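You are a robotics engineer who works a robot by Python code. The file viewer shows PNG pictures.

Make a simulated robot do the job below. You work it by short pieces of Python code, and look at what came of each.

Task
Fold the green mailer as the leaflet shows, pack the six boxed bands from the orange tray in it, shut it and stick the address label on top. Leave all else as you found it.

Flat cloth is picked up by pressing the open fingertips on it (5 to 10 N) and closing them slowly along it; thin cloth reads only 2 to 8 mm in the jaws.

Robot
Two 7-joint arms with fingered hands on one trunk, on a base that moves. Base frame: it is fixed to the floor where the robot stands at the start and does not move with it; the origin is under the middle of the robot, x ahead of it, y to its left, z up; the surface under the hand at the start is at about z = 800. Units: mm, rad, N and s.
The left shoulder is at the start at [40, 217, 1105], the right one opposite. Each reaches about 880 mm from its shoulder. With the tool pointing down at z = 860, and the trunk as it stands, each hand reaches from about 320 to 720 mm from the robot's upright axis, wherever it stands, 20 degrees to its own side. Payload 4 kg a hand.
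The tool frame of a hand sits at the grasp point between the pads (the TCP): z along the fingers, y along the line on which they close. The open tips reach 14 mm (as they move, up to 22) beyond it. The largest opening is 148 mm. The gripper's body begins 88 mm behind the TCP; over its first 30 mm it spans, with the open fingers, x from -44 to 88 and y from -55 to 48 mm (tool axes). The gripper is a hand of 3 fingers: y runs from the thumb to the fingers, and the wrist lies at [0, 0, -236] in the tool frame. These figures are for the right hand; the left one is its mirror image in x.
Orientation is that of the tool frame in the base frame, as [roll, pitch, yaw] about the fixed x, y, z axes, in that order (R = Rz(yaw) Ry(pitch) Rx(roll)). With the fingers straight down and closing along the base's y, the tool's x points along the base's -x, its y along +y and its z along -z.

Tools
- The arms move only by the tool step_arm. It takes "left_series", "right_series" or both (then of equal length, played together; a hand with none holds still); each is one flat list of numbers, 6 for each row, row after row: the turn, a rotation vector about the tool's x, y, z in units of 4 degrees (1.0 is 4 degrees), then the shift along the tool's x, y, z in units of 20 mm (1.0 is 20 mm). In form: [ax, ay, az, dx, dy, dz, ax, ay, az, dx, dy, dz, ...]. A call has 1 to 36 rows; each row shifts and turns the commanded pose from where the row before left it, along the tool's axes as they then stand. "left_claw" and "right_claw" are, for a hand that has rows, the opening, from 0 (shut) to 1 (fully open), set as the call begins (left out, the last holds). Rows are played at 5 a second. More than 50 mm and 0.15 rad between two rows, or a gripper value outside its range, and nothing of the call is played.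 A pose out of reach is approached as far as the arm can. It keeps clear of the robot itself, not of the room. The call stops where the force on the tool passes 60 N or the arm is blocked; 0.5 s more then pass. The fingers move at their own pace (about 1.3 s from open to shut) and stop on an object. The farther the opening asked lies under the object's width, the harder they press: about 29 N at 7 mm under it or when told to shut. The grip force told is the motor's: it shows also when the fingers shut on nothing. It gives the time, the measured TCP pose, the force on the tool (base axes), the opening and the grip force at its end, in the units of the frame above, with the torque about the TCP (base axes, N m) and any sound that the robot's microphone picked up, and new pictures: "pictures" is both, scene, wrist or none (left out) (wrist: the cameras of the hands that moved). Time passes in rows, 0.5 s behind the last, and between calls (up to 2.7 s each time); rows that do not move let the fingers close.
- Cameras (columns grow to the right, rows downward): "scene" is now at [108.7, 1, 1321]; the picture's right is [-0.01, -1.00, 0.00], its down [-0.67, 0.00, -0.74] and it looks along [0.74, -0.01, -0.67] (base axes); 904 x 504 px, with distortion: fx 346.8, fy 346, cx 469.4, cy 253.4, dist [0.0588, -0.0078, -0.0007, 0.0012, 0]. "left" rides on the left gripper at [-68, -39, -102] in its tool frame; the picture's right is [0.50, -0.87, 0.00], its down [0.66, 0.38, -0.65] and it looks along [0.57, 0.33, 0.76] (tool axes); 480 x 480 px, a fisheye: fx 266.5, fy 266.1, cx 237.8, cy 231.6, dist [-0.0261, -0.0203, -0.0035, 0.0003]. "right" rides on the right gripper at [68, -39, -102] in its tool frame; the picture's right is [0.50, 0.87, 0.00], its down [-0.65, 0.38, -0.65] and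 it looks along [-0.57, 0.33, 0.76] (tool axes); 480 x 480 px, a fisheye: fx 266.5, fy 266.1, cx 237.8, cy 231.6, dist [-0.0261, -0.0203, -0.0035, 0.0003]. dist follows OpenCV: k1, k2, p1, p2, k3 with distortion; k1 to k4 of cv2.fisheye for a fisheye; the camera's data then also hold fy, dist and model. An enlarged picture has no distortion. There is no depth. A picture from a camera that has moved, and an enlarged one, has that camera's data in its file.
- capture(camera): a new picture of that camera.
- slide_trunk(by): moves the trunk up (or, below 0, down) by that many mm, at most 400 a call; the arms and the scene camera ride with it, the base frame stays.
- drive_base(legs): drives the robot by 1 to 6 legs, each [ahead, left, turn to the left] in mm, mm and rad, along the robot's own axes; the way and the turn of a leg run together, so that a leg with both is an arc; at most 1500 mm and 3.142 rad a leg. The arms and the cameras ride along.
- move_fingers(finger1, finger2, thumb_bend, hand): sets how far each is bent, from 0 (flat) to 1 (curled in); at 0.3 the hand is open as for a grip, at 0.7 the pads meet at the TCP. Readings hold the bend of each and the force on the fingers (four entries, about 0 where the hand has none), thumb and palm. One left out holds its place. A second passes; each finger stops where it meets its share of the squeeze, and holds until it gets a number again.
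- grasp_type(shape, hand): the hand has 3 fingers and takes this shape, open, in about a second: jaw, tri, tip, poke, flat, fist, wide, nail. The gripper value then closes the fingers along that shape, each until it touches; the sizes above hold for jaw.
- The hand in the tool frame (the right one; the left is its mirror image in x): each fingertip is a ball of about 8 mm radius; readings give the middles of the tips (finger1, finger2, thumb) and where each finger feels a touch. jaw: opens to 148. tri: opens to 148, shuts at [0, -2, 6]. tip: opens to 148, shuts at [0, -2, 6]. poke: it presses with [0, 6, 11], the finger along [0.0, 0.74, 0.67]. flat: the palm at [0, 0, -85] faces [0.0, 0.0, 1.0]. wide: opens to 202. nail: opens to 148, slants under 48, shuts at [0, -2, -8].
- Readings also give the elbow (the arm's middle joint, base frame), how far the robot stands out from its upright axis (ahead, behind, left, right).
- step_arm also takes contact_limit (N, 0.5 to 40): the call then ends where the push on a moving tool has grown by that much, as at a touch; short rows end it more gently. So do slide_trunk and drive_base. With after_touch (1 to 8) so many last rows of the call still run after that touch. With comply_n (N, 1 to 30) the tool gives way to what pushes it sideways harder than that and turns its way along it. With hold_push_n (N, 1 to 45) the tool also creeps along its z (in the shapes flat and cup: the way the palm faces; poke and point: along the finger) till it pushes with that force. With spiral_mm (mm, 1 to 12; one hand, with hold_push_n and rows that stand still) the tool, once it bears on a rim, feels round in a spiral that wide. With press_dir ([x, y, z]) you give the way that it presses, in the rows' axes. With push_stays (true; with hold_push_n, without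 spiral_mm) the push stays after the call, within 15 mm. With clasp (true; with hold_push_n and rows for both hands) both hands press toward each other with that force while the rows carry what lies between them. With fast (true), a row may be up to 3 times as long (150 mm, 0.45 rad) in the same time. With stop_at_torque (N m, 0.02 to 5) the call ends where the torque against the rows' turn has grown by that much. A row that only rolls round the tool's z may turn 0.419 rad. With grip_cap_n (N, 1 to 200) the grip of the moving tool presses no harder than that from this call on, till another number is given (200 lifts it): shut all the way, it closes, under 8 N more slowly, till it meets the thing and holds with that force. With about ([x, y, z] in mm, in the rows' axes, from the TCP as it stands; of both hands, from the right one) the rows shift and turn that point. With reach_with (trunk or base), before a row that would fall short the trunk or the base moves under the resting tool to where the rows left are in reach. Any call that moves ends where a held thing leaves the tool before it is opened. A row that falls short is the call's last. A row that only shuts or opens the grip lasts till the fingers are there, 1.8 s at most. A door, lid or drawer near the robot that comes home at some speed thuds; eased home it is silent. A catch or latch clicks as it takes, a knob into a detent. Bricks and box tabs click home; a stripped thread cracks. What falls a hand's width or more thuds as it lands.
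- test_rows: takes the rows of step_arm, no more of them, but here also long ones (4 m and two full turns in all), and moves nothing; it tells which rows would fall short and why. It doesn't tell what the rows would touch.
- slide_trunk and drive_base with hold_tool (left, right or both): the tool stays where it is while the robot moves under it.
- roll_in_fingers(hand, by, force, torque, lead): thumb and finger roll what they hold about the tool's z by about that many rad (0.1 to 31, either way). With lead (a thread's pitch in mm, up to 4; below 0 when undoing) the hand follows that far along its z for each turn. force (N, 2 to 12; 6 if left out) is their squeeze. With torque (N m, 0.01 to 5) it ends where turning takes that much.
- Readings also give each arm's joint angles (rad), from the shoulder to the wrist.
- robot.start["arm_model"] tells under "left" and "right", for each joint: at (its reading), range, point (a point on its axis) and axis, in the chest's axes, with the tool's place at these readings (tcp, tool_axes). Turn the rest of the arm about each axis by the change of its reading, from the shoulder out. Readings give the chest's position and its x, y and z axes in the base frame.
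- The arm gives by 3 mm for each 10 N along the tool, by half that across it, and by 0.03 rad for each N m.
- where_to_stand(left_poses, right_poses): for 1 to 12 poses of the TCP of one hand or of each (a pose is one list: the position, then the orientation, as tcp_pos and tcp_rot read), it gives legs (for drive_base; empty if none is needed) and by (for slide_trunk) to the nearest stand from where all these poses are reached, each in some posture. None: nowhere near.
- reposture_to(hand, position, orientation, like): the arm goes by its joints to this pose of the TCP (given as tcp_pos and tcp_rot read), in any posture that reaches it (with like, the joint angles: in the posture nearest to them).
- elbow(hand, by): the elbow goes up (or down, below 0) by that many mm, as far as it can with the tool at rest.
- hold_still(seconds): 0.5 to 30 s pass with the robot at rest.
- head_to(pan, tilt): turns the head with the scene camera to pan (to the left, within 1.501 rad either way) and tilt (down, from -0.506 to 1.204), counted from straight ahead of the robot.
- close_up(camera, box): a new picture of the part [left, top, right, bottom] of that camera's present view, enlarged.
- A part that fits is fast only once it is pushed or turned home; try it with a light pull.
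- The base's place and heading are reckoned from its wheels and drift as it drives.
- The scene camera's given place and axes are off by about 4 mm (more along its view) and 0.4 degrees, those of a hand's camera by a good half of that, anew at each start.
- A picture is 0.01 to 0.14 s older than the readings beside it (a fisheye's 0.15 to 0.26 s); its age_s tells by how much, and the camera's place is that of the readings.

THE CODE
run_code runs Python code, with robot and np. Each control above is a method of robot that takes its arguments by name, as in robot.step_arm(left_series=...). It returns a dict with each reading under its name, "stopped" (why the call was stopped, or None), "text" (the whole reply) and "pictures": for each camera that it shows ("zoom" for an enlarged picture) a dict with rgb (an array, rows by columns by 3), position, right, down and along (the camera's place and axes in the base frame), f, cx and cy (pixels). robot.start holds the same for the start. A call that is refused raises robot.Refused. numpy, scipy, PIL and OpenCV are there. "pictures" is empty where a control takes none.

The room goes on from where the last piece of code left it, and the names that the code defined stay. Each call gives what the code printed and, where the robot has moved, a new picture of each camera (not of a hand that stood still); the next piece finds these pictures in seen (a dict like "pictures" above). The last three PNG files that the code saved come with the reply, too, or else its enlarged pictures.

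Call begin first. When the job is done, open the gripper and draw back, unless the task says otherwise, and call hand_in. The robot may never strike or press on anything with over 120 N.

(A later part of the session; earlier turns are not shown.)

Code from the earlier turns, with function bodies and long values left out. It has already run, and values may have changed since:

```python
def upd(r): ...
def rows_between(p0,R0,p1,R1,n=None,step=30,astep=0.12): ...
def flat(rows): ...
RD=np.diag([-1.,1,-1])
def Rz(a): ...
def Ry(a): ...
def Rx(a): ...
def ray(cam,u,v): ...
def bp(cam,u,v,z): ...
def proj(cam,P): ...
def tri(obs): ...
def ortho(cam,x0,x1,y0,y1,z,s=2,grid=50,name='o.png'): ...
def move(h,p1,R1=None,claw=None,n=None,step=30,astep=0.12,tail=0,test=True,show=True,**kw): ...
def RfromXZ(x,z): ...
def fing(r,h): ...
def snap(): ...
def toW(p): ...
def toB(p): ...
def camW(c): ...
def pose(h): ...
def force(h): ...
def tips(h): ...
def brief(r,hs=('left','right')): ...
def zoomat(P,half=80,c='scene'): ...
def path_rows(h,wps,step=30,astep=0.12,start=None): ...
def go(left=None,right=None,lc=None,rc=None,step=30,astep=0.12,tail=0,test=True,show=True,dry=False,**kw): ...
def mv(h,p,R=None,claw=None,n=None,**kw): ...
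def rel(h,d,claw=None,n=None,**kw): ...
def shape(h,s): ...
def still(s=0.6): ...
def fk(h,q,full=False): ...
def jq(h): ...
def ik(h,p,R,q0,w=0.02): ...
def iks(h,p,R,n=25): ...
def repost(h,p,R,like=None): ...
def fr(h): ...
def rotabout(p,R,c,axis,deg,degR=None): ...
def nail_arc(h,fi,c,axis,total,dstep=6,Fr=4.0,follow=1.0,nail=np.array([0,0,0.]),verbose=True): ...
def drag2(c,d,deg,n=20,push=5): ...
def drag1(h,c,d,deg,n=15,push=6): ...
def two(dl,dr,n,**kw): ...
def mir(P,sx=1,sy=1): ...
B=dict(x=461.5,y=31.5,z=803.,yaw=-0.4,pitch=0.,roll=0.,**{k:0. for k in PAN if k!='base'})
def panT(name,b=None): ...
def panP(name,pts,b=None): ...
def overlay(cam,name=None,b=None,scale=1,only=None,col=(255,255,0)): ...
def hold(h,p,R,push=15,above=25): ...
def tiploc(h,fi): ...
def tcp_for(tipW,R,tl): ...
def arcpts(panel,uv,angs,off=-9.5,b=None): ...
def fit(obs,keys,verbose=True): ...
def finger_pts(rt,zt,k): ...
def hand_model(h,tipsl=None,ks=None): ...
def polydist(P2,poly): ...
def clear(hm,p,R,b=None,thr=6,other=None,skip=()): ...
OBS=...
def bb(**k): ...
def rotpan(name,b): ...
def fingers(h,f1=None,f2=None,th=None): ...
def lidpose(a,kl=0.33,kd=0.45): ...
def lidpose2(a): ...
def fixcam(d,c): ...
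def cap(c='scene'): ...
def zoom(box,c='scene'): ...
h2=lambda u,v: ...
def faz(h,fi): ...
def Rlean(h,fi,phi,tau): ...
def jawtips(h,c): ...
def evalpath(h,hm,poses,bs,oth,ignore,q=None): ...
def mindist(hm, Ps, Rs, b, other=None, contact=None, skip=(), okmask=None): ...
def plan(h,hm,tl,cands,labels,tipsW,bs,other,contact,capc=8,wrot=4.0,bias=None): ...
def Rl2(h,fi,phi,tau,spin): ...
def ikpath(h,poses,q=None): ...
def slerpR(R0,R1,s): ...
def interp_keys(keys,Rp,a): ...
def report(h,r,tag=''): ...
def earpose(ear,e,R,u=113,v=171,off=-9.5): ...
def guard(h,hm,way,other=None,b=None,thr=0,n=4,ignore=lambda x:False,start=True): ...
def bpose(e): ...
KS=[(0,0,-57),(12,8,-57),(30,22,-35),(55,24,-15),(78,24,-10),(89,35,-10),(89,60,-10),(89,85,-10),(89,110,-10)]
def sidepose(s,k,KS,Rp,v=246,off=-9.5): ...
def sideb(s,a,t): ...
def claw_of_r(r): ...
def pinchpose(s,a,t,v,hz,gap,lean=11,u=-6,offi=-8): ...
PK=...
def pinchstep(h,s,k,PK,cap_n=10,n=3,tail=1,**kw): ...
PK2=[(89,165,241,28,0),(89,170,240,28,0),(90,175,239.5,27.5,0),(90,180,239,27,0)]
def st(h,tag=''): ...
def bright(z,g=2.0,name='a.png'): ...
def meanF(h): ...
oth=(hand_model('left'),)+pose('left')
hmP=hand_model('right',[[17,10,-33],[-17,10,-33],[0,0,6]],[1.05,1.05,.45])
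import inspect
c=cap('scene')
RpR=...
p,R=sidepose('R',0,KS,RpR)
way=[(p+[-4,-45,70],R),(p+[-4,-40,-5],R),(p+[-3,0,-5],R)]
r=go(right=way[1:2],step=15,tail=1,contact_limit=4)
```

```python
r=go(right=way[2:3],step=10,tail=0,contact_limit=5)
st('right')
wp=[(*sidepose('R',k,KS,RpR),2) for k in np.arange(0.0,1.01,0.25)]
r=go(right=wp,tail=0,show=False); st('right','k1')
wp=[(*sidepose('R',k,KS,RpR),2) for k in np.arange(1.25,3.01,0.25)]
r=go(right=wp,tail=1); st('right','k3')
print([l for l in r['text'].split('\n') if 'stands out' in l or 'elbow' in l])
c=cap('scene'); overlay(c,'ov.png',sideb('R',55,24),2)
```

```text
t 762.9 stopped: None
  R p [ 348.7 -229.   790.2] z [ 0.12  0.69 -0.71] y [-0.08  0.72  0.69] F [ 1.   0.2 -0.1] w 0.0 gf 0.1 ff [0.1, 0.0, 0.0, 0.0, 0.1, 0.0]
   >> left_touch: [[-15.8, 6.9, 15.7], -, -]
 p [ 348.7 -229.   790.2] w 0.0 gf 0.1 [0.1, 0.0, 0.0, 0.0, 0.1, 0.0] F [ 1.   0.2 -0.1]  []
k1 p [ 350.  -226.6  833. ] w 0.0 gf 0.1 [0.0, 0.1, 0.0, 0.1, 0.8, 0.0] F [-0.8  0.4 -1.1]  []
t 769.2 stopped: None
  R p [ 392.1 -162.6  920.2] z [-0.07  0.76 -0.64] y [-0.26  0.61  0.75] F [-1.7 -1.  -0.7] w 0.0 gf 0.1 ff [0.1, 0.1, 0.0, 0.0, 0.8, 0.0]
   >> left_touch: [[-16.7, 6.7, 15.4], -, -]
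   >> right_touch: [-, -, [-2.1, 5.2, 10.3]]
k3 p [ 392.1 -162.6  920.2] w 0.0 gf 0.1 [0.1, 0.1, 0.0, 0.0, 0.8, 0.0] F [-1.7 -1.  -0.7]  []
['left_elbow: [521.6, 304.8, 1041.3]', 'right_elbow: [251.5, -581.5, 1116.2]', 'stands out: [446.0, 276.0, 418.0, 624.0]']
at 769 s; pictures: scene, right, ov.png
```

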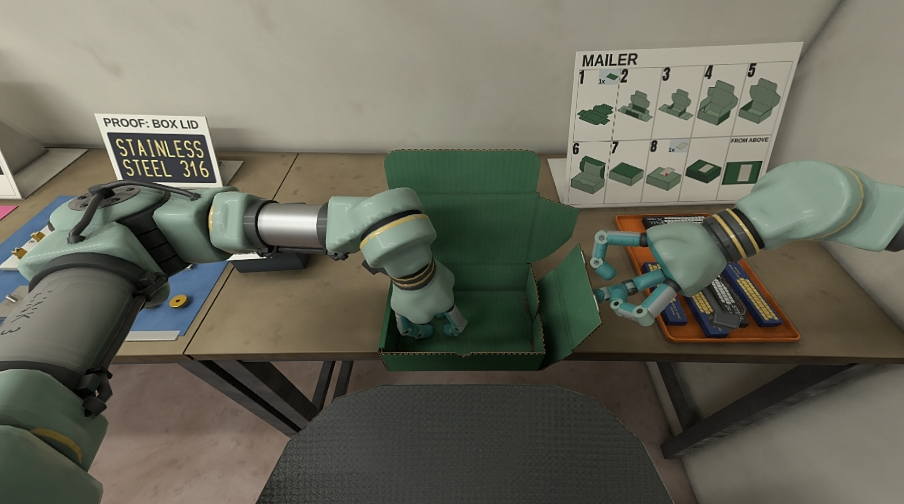

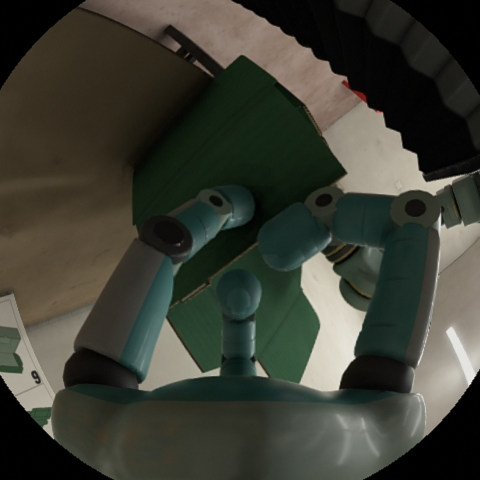

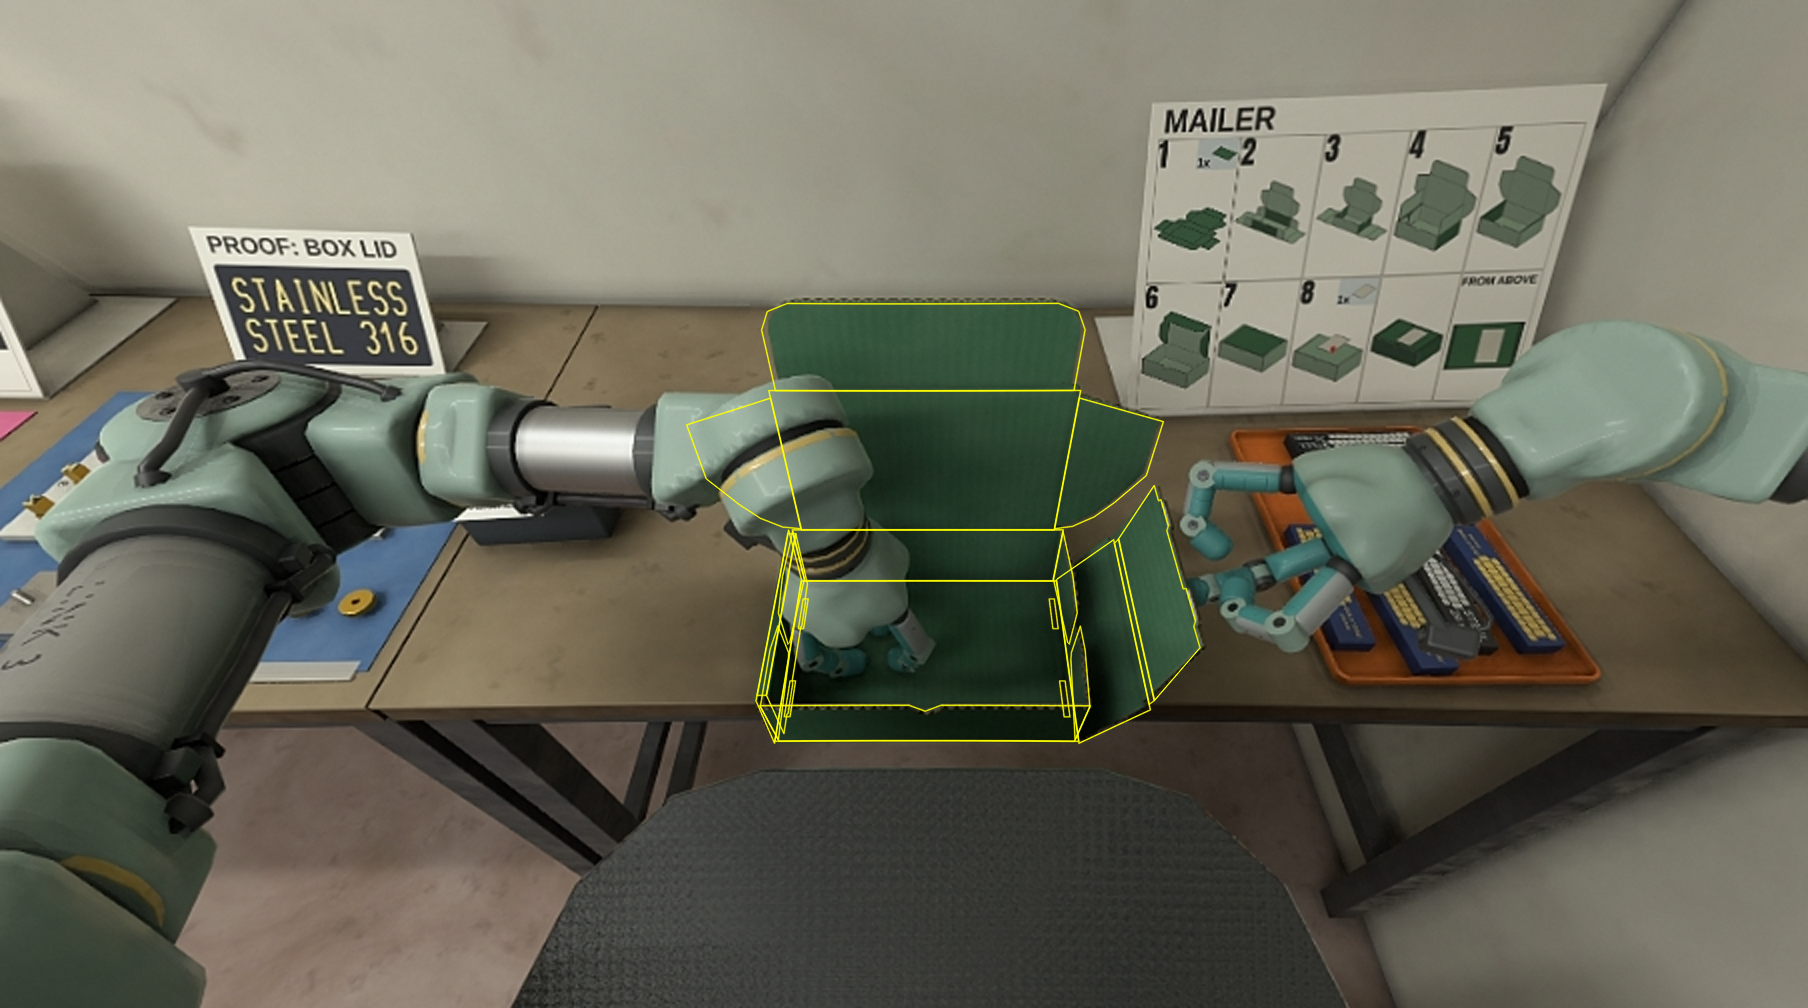

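```python
for k0 in (3,4,5):
    wp=[(*sidepose('R',k,KS,RpR),2) for k in np.arange(k0+.25,k0+1.01,0.25)]
    r=go(right=wp,tail=0,show=False); st('right','k%d'%(k0+1))
    if np.linalg.norm(force('right'))>7: break
c=cap('scene'); overlay(c,'ov.png',sideb('R',89,60),2)
```

```text
k4 p [ 397.5 -111.9  937.4] w 0.0 gf 0.0 [0.0, 0.0, 0.0, 0.0, 0.8, 0.1] F [-0.1 -0.7  0.1]  []
k5 p [398.2 -77.3 934.8] w 0.0 gf 0.1 [0.1, 0.0, 0.0, 0.0, 1.7, 0.0] F [ 1.4 -1.2  0.7]  []
k6 p [398.2 -53.  918.2] w 0.0 gf 0.1 [0.0, 0.0, 0.0, 0.0, 2.1, 0.0] F [-0.5 -1.1  1.2]  []
at 775 s; pictures: scene, right, ov.png
```

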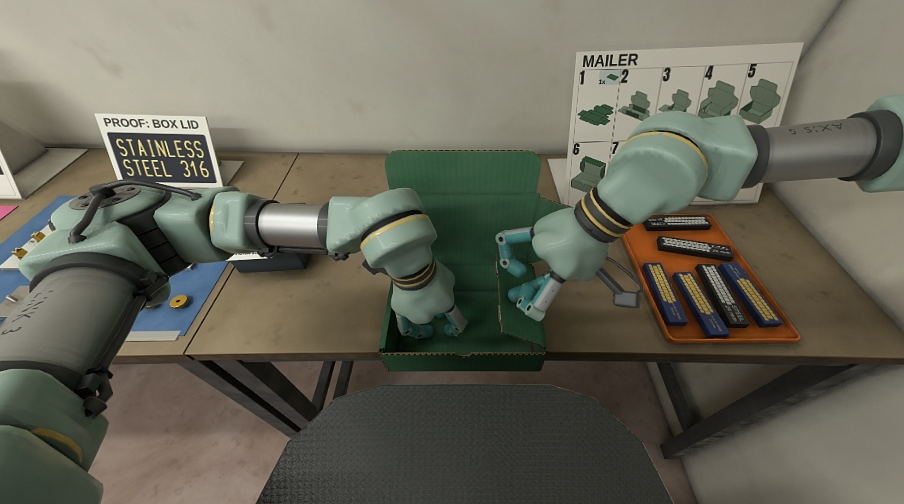

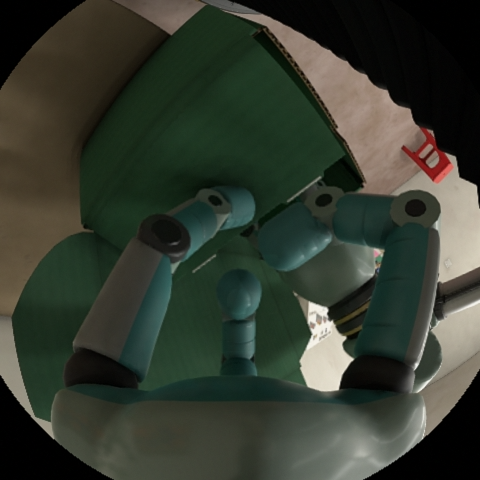

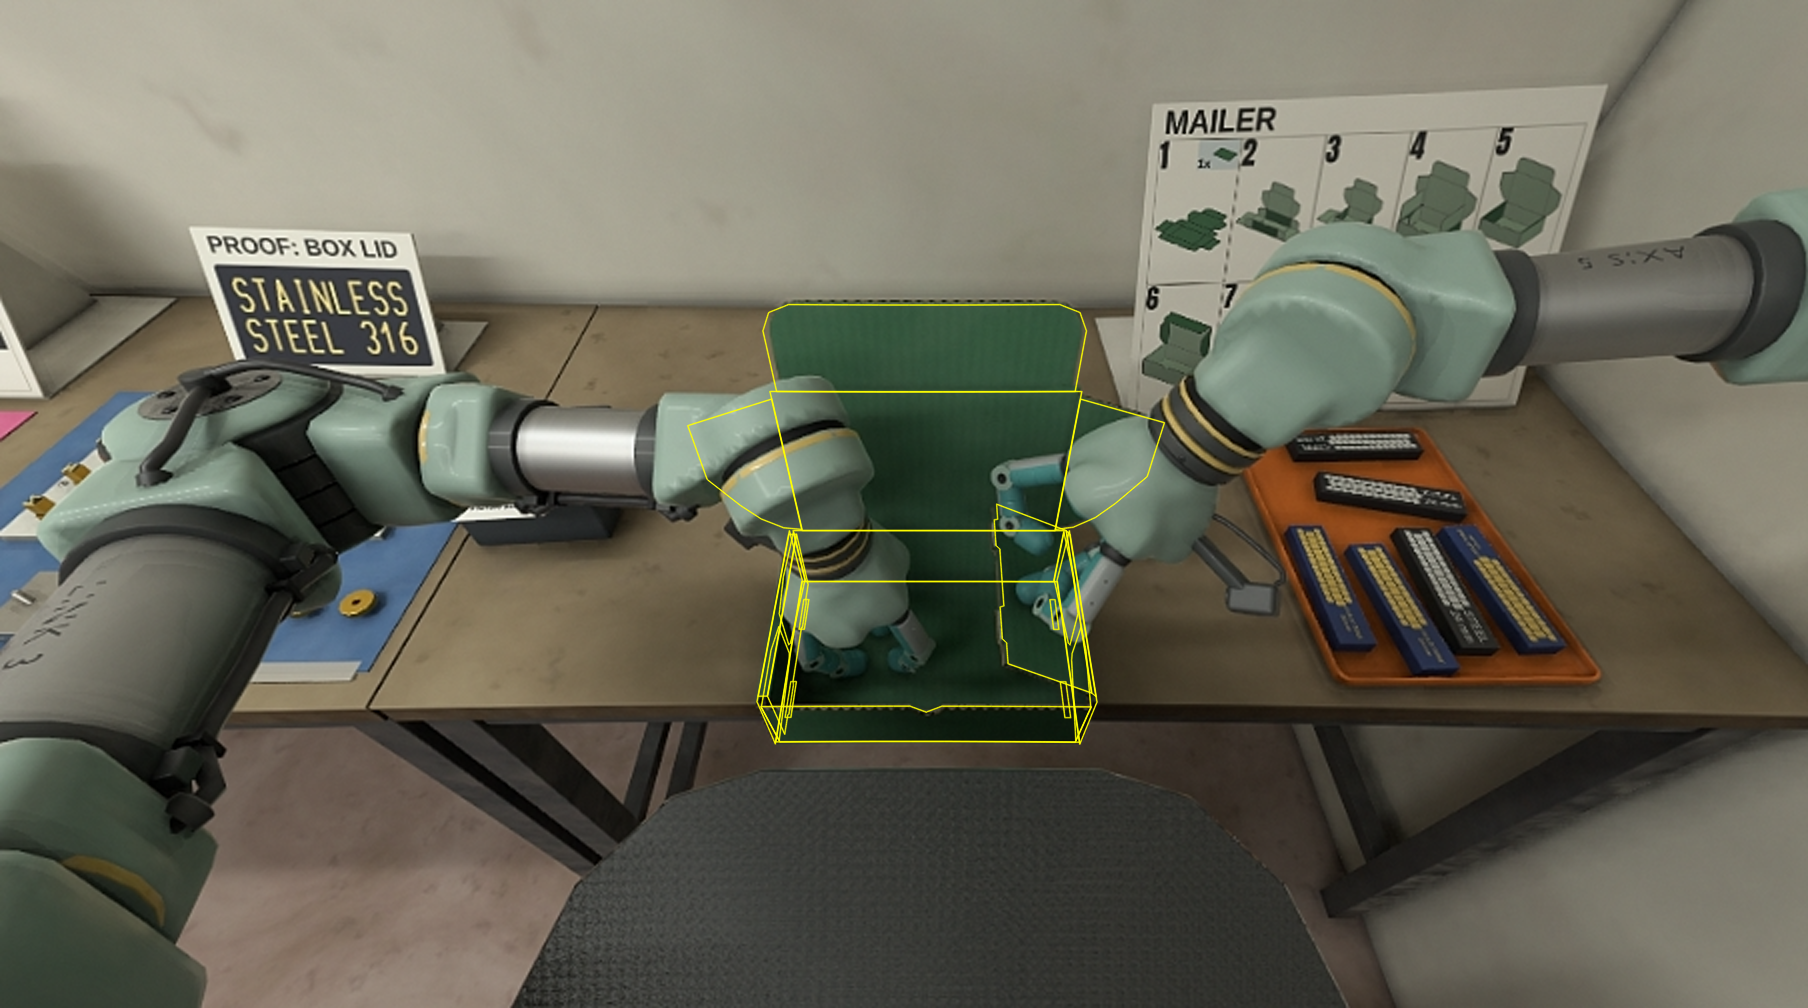

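```python
ok=True
for k0 in (6,6.5,7,7.5):
    wp=[(*sidepose('R',k,KS,RpR),2) for k in (k0+.25,k0+.5)]
    r=go(right=wp,tail=0,show=False); st('right','k%.1f'%(k0+.5))
    if np.linalg.norm(force('right'))>7: ok=False;break
c=cap('scene'); overlay(c,'ov.png',sideb('R',89,110),2)
if ok:
    still(8); st('right','held')
    wp=[(*sidepose('R',k,KS,RpR),1) for k in np.arange(7.75,4.9,-0.25)]
    r=go(right=wp,tail=0,show=False); st('right','back')
    p,R=pose('right'); r=go(right=[(p+[-5,-25,55],R)],tail=1)
    c=cap('scene'); overlay(c,'ov2.png',sideb('R',70,78),2)
```

```text
k6.5 p [397.8 -48.1 910.2] w 0.0 gf 0.1 [0.1, 0.0, 0.1, 0.1, 1.7, 0.1] F [-0.3 -1.   1.3]  []
k7.0 p [397.  -43.  897.5] w 0.0 gf 0.1 [0.1, 0.0, 0.1, 0.1, 1.5, 0.0] F [0.7 0.6 1.2]  []
k7.5 p [398.4 -39.3 886.8] w 0.0 gf 0.1 [0.0, 0.1, 0.1, 0.0, 1.8, 0.0] F [-0.9  0.9  1.1]  []
k8.0 p [396.6 -38.9 875.1] w 0.0 gf 0.0 [0.1, 0.0, 0.0, 0.0, 1.8, 0.0] F [-0.4 -0.7  1.3]  []
held p [396.4 -39.  874.8] w 0.0 gf 0.0 [0.0, 0.1, 0.1, 0.0, 1.2, 0.0] F [0.3 0.1 1.3]  []
back p [398.8 -76.9 935.2] w 0.0 gf 0.0 [0.1, 0.1, 0.0, 0.0, 0.1, 0.0] F [ 0.6 -0.4 -0.4]  []
t 793.3 stopped: None
  R p [ 393.8 -101.8  989.6] z [-0.04  0.53 -0.85] y [-0.28  0.81  0.52] F [ 0.1  0.5 -0.3] w 0.0 gf 0.0 ff [0.0, 0.0, 0.1, 0.0, 0.0, 0.1]
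   >> left_touch: [[-17.2, 7.4, 15.0], -, -]
at 793 s; pictures: scene, right, ov.png, ov2.png
```

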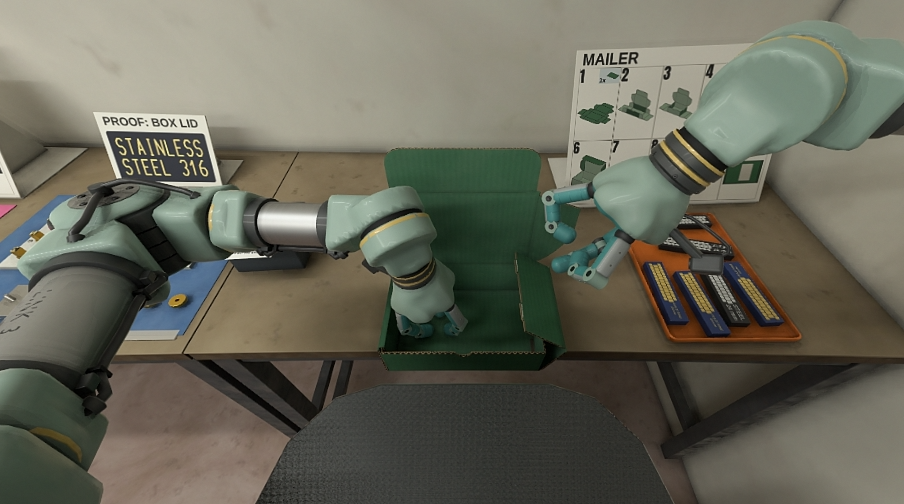

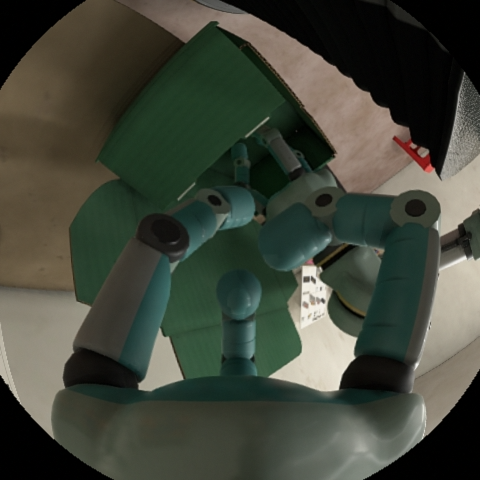

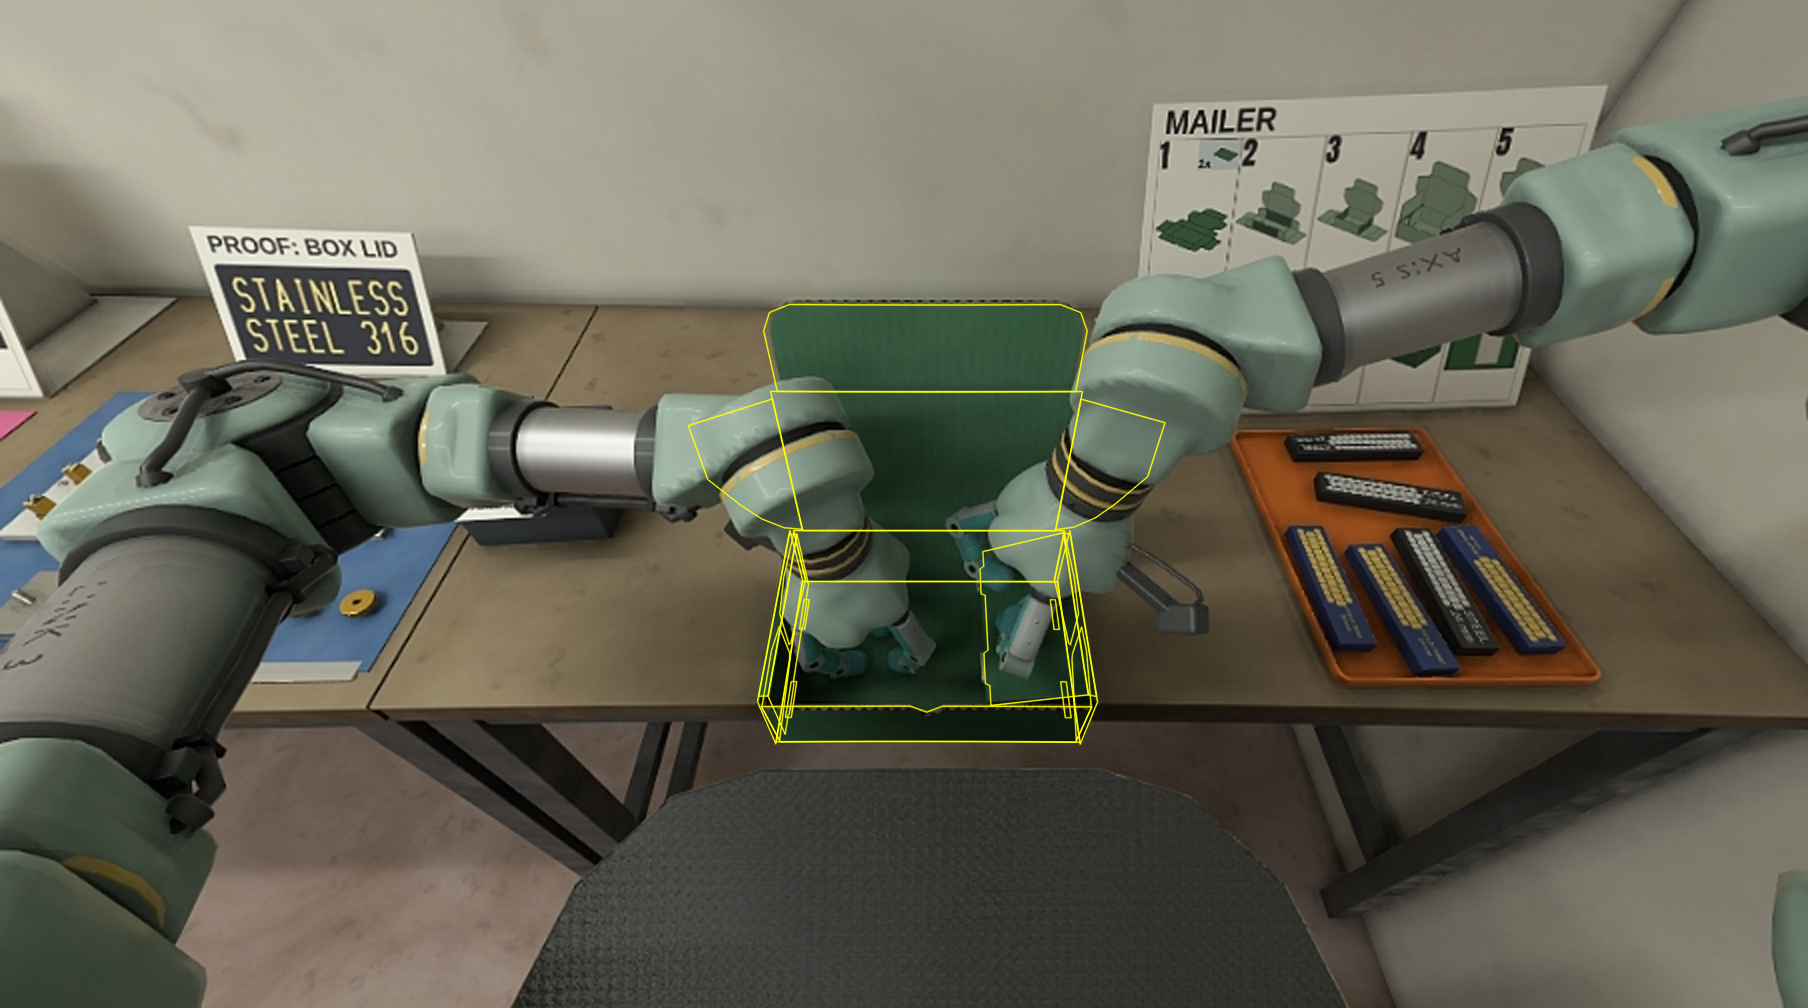

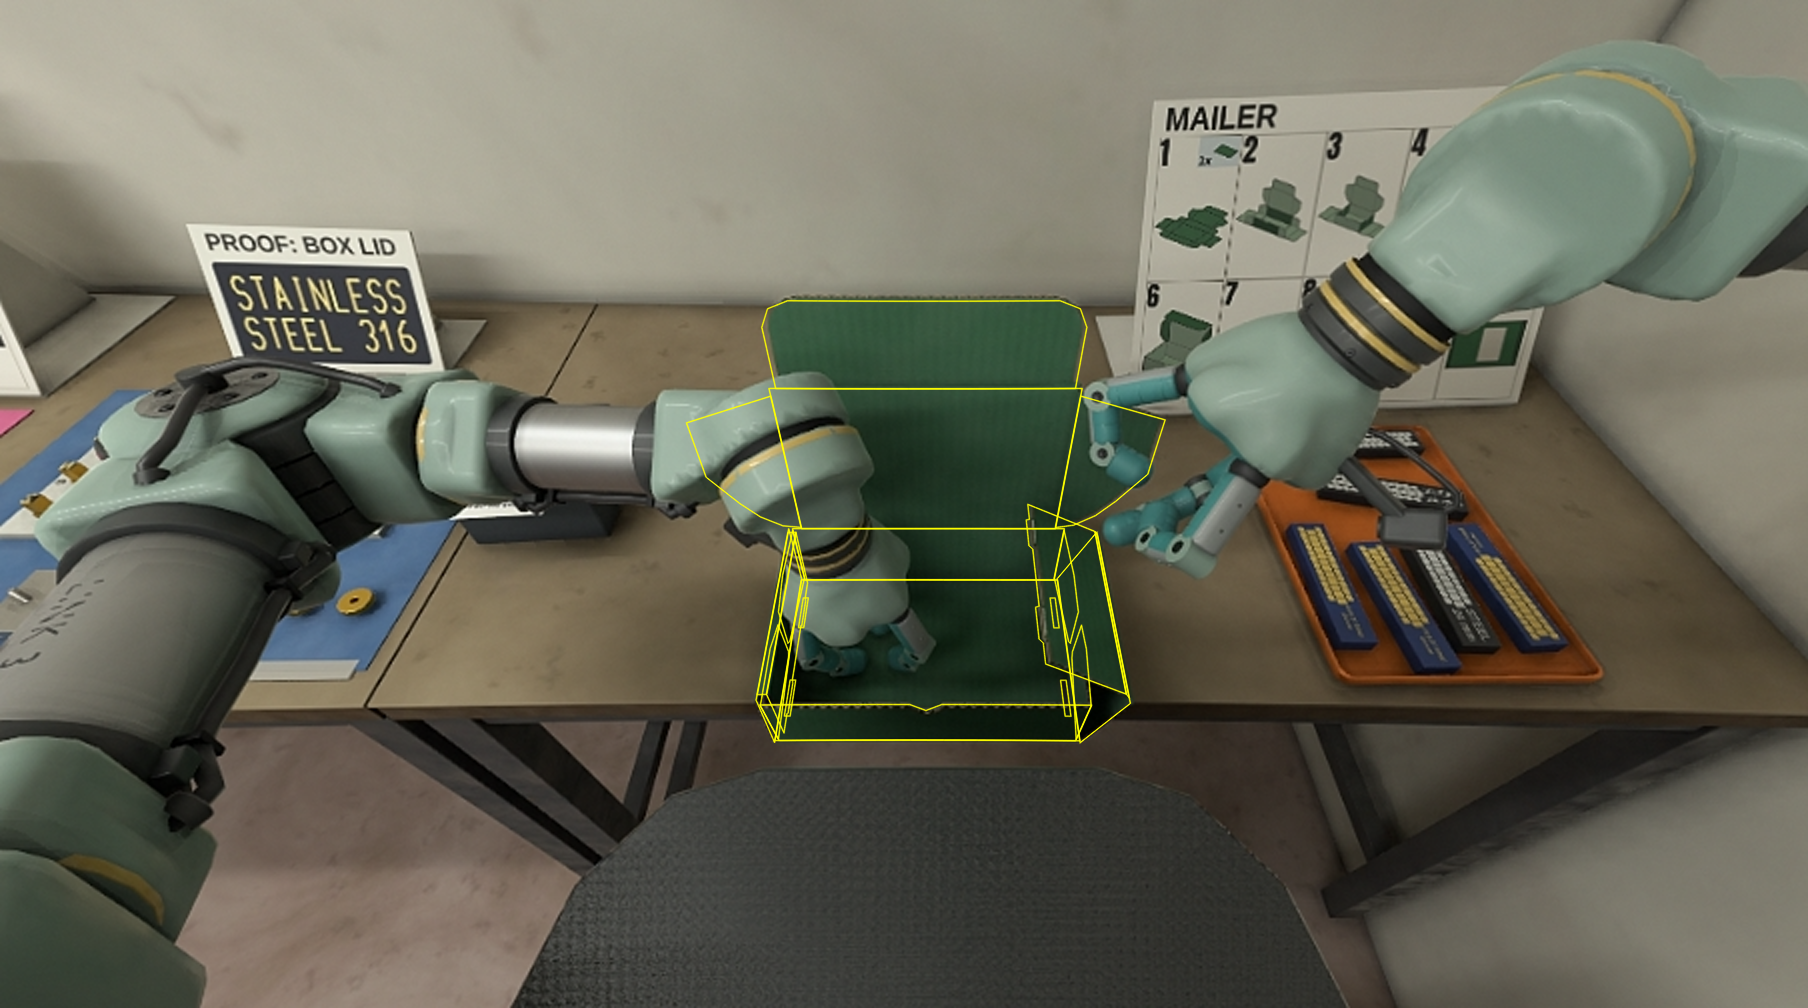

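```python
B.update(sideb('R',70,78))
for k in range(len(PK)):
    p,R,rr,b=pinchpose('R',*PK[k])
    hm=hand_model('right',jawtips('right',rr)) if len(inspect.signature(jawtips).parameters)>1 else hand_model('right',jawtips(rr))
    print(k,p.round(0),R[:,2].round(2),round(rr),round(claw_of_r(rr),2),clear(hm,p,R,b,thr=6,other=oth)[:6])
```

```text
0 [ 400. -125.  886.] [ 0.19  0.53 -0.82] 58 0.68 [('inR', 'f2d', 3)]
1 [400. -99. 878.] [ 0.19  0.46 -0.87] 53 0.62 []
2 [400. -86. 872.] [ 0.19  0.37 -0.91] 49 0.55 []
3 [400. -85. 864.] [ 0.19  0.26 -0.95] 46 0.52 []
4 [400. -85. 856.] [ 0.19  0.16 -0.97] 42 0.47 []
5 [400. -87. 848.] [ 0.19  0.1  -0.98] 37 0.4 []
6 [400. -90. 841.] [ 0.19  0.06 -0.98] 30 0.3 []
7 [400. -93. 836.] [ 0.19  0.05 -0.98] 24 0.22 []
8 [400. -96. 834.] [ 0.19  0.03 -0.98] 16 0.12 []
at 793 s; pictures: none, as the robot has not moved
```

```python
p0,R0,rr0,b0=pinchpose('R',*PK[0])
pa=p0-R0[:,2]*70
pc,Rc=pose('right')
mid=np.array([385,-215,1000.])
way=[(mid,Rz(90)@RD)]
guard('right',hmP,way,other=oth,thr=8)
go(right=way,step=25,astep=0.13,tail=0)
shape('right','jaw')
hmJ=hand_model('right',jawtips('right',1))
way=[(mid+[0,0,0],Rz(150)@RD),(pa+[0,-15,25],R0),(pa,R0)]
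guard('right',hmJ,way,other=oth,thr=5)
r=go(right=way,rc=claw_of_r(rr0),step=25,astep=0.13,tail=2)
print(jq('right'),[l for l in r['text'].split('\n') if 'stands out' in l or 'elbow' in l])
```

```text
t 796.0 stopped: None
  R p [ 385.9 -216.2  999.9] z [-0. -0. -1.] y [-1. -0.  0.] F [ 0.  -0.1  0.2] w 0.0 gf 0.1 ff [0.0, 0.1, 0.0, 0.1, 0.0, 0.0]
   >> left_touch: [[-15.8, 7.6, 14.6], -, -]
t 801.0 stopped: None
  R p [ 386.2 -160.6  943.2] z [ 0.19  0.53 -0.82] y [ 0.   -0.84 -0.54] F [0.4 0.6 0.3] w 99.8 gf 0.1 ff [0.1, 0.1, 0.1, 0.1, 0.1, 0.1]
   >> left_touch: [[-17.7, 6.9, 15.0], -, -]
[ 1.97  1.2  -1.95  2.43 -1.73  1.   -0.6 ] ['left_elbow: [525.2, 305.1, 1041.8]', 'right_elbow: [248.9, -576.3, 1165.2]', 'stands out: [447.0, 276.0, 418.0, 617.0]']
at 801 s; pictures: scene, right
```

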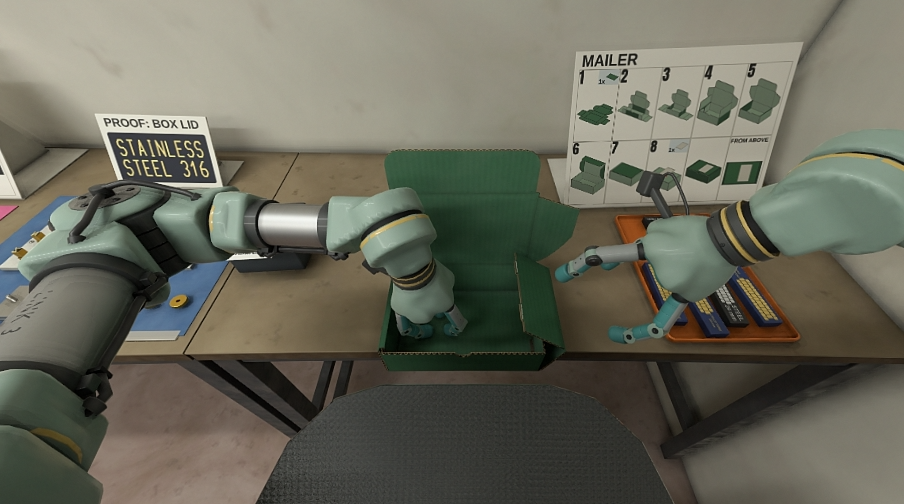

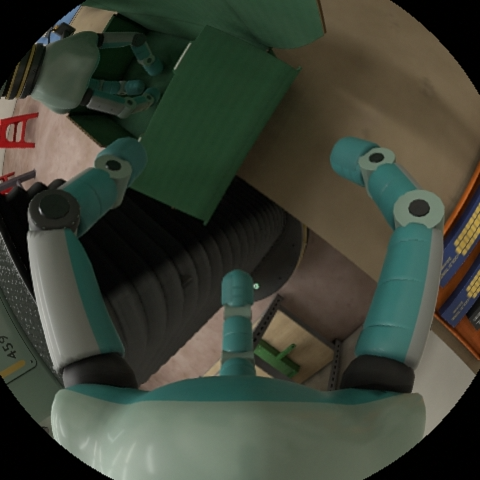

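```python
r=go(right=[(p0,R0)],step=10,tail=1,contact_limit=5); st('right')
if not r['stopped']:
    for k in np.arange(0.5,5.01,0.5):
        r,b=pinchstep('right','R',k,PK)
        if r['stopped'] or np.linalg.norm(force('right'))>7: break
c=cap('scene'); overlay(c,'ov.png',b,2)
c=cap('right'); overlay(c,'ov2.png',b,2)
```

```text
t 804.3 stopped: None
  R p [ 401.1 -126.1  884.5] z [ 0.19  0.53 -0.82] y [ 0.   -0.84 -0.54] F [0.  0.5 0.8] w 99.7 gf 0.0 ff [0.0, 0.0, 0.0, 0.0, 0.4, 0.1]
   >> left_touch: [[-16.6, 7.5, 14.6], -, -]
   >> right_touch: [-, -, [-5.0, -63.1, 12.9]]
 p [ 401.1 -126.1  884.5] w 99.7 gf 0.0 [0.0, 0.0, 0.0, 0.0, 0.4, 0.1] F [0.  0.5 0.8]  []
k 0.5 t 82 r want 56 w 96.9 gf 0.1 [0.0, 0.1, 0.1, 0.1, 0.3, 0.0] F [0.1 0.  1.3]  []
k 1.0 t 85 r want 53 w 93.2 gf 0.1 [0.0, 0.0, 0.0, 0.0, 0.6, 0.0] F [ 0.2 -0.3  0.9]  []
k 1.5 t 88 r want 51 w 80.8 gf 0.8 [0.1, 0.0, 0.1, 0.0, 0.3, 0.0] F [ 0.3 -1.2  0.6]  []
k 2.0 t 92 r want 49 w 82.4 gf 0.1 [0.1, 0.8, 0.1, 0.0, 0.6, 0.1] F [ 0.2 -2.7  1.8]  []
k 2.5 t 100 r want 47 w 59.3 gf 1.3 [0.4, 3.2, 0.0, 0.0, 1.2, 0.0] F [-1.5 -3.6  2.2]  []
k 3.0 t 107 r want 46 w 73.0 gf 7.2 [1.4, 3.7, 0.0, 0.1, 1.3, 0.0] F [-0.6 -3.7  0.8]  []
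k 3.5 t 114 r want 44 w 62.0 gf 1.2 [0.6, 1.8, 0.1, 0.0, 1.3, 0.0] F [-1.7 -1.5  0.1]  []
k 4.0 t 122 r want 42 w 68.6 gf 0.0 [0.1, 0.0, 0.0, 0.0, 1.6, 0.0] F [ 0.3 -0.3  0.5]  []
k 4.5 t 130 r want 40 w 58.3 gf 0.8 [1.1, 1.2, 0.1, 0.0, 2.3, 0.1] F [-1.4 -0.9  2.5]  []
k 5.0 t 137 r want 37 w 59.5 gf 0.0 [0.1, 0.1, 0.0, 0.1, 2.4, 0.0] F [0.7 2.4 2.6]  []
at 819 s; pictures: scene, right, ov.png, ov2.png
```

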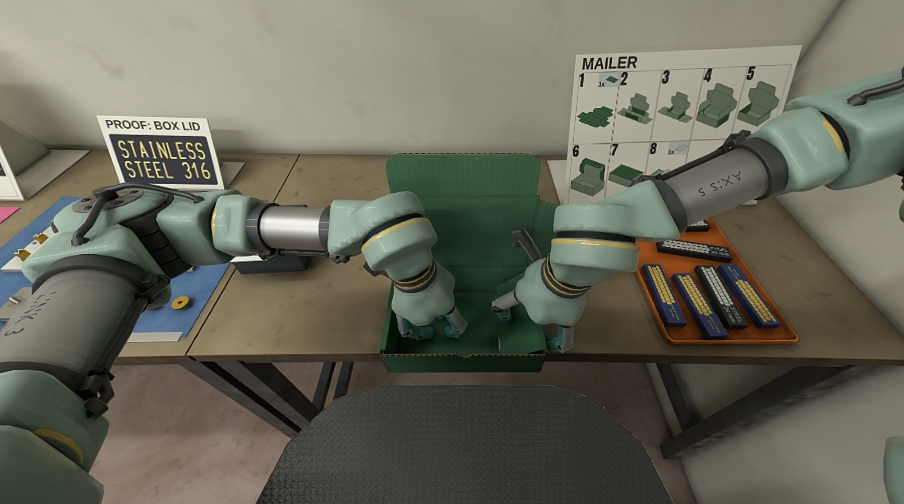

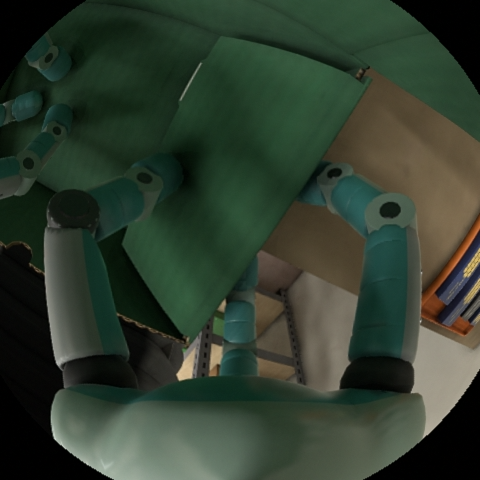

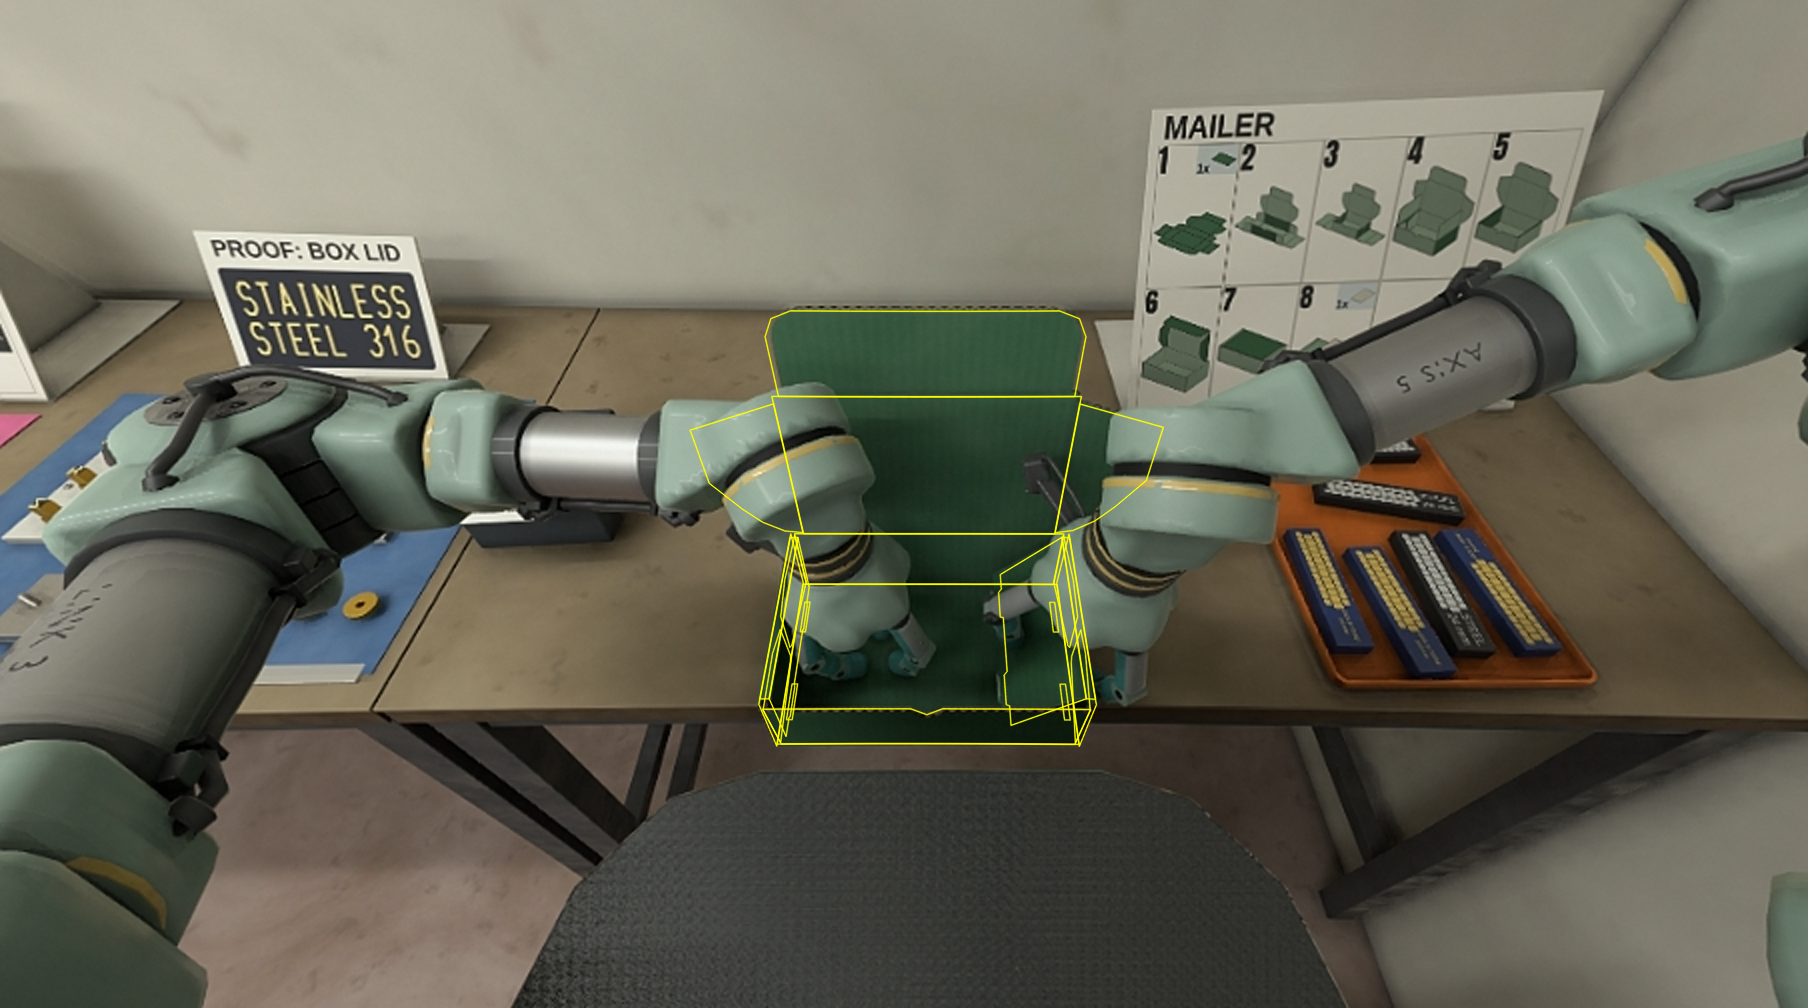

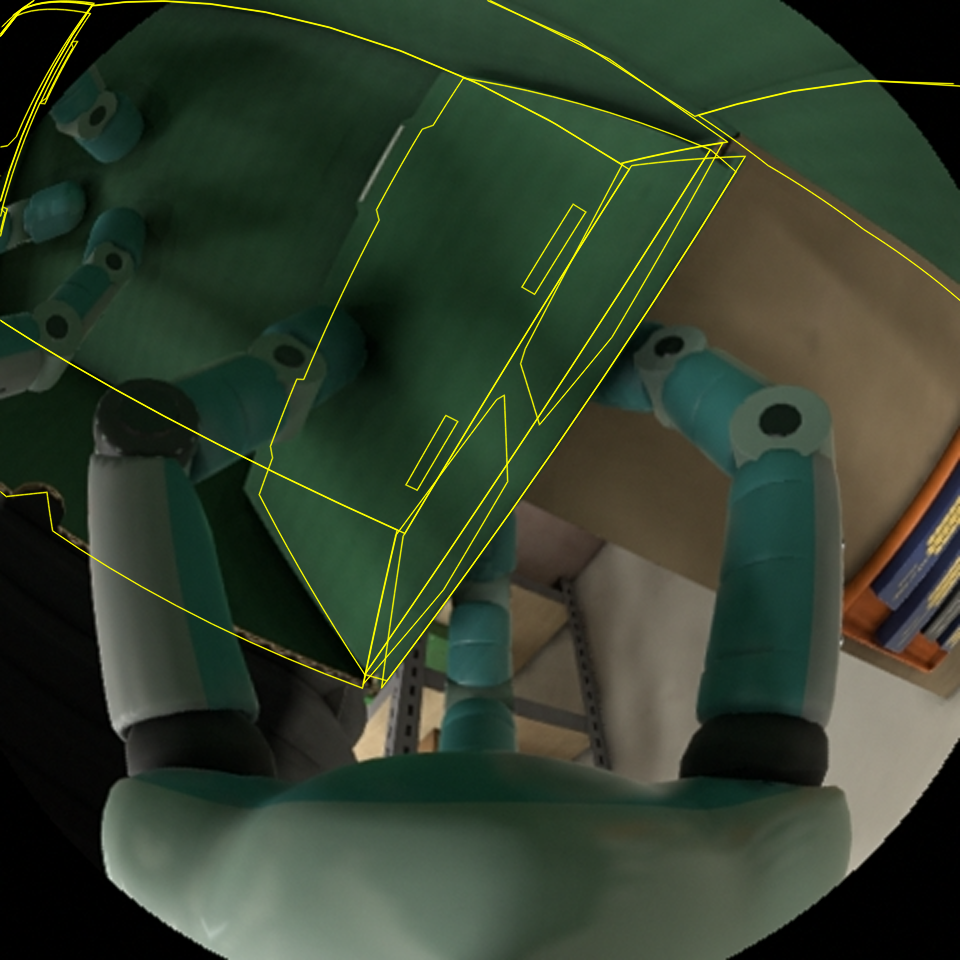

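```python
for k in (5.5,6,6.5,7):
    r,b=pinchstep('right','R',k,PK,tail=2)
    print('   ',pose('right')[0].round(1),(tips('right')-[B['x'],B['y'],B['z']]).round(1).tolist())
    if r['stopped'] or np.linalg.norm(force('right'))>7: break
c=cap('left'); overlay(c,'ov.png',b,2)
c=cap('right'); overlay(c,'ov2.png',b,2)
```

```text
k 5.5 t 144 r want 34 w 49.3 gf 1.2 [1.5, 1.1, 0.0, 0.0, 2.2, 0.0] F [ 1.5 -1.   2.5]  []
    [398.5 -88.7 844.3] [[15.9, -125.4, 40.1], [-32.6, -125.1, 30.7], [-7.6, -76.1, 37.9]]
k 6.0 t 152 r want 30 w 43.5 gf 0.6 [1.6, 0.8, 0.1, 0.0, 1.7, 0.0] F [-1.4 -2.2  2.7]  []
    [400.6 -89.1 839.2] [[13.2, -124.0, 36.0], [-28.5, -124.1, 25.8], [-6.1, -80.5, 32.5]]
k 6.5 t 158 r want 27 w 37.0 gf 1.2 [2.1, 1.1, 0.0, 0.0, 1.7, 0.0] F [-0.3 -1.4  2.6]  []
    [401.6 -91.1 839.3] [[12.2, -125.5, 34.1], [-25.1, -125.2, 26.9], [-5.0, -86.3, 33.7]]
k 7.0 t 165 r want 24 w 32.9 gf 4.1 [4.7, 2.5, 0.1, 0.1, 5.8, 0.0] F [ 2.9 -2.6  5. ]  []
    [399.8 -93.3 837.7] [[6.8, -124.2, 33.4], [-21.7, -125.8, 27.0], [-6.9, -89.7, 31.0]]
at 825 s; pictures: scene, right, ov.png, ov2.png
```

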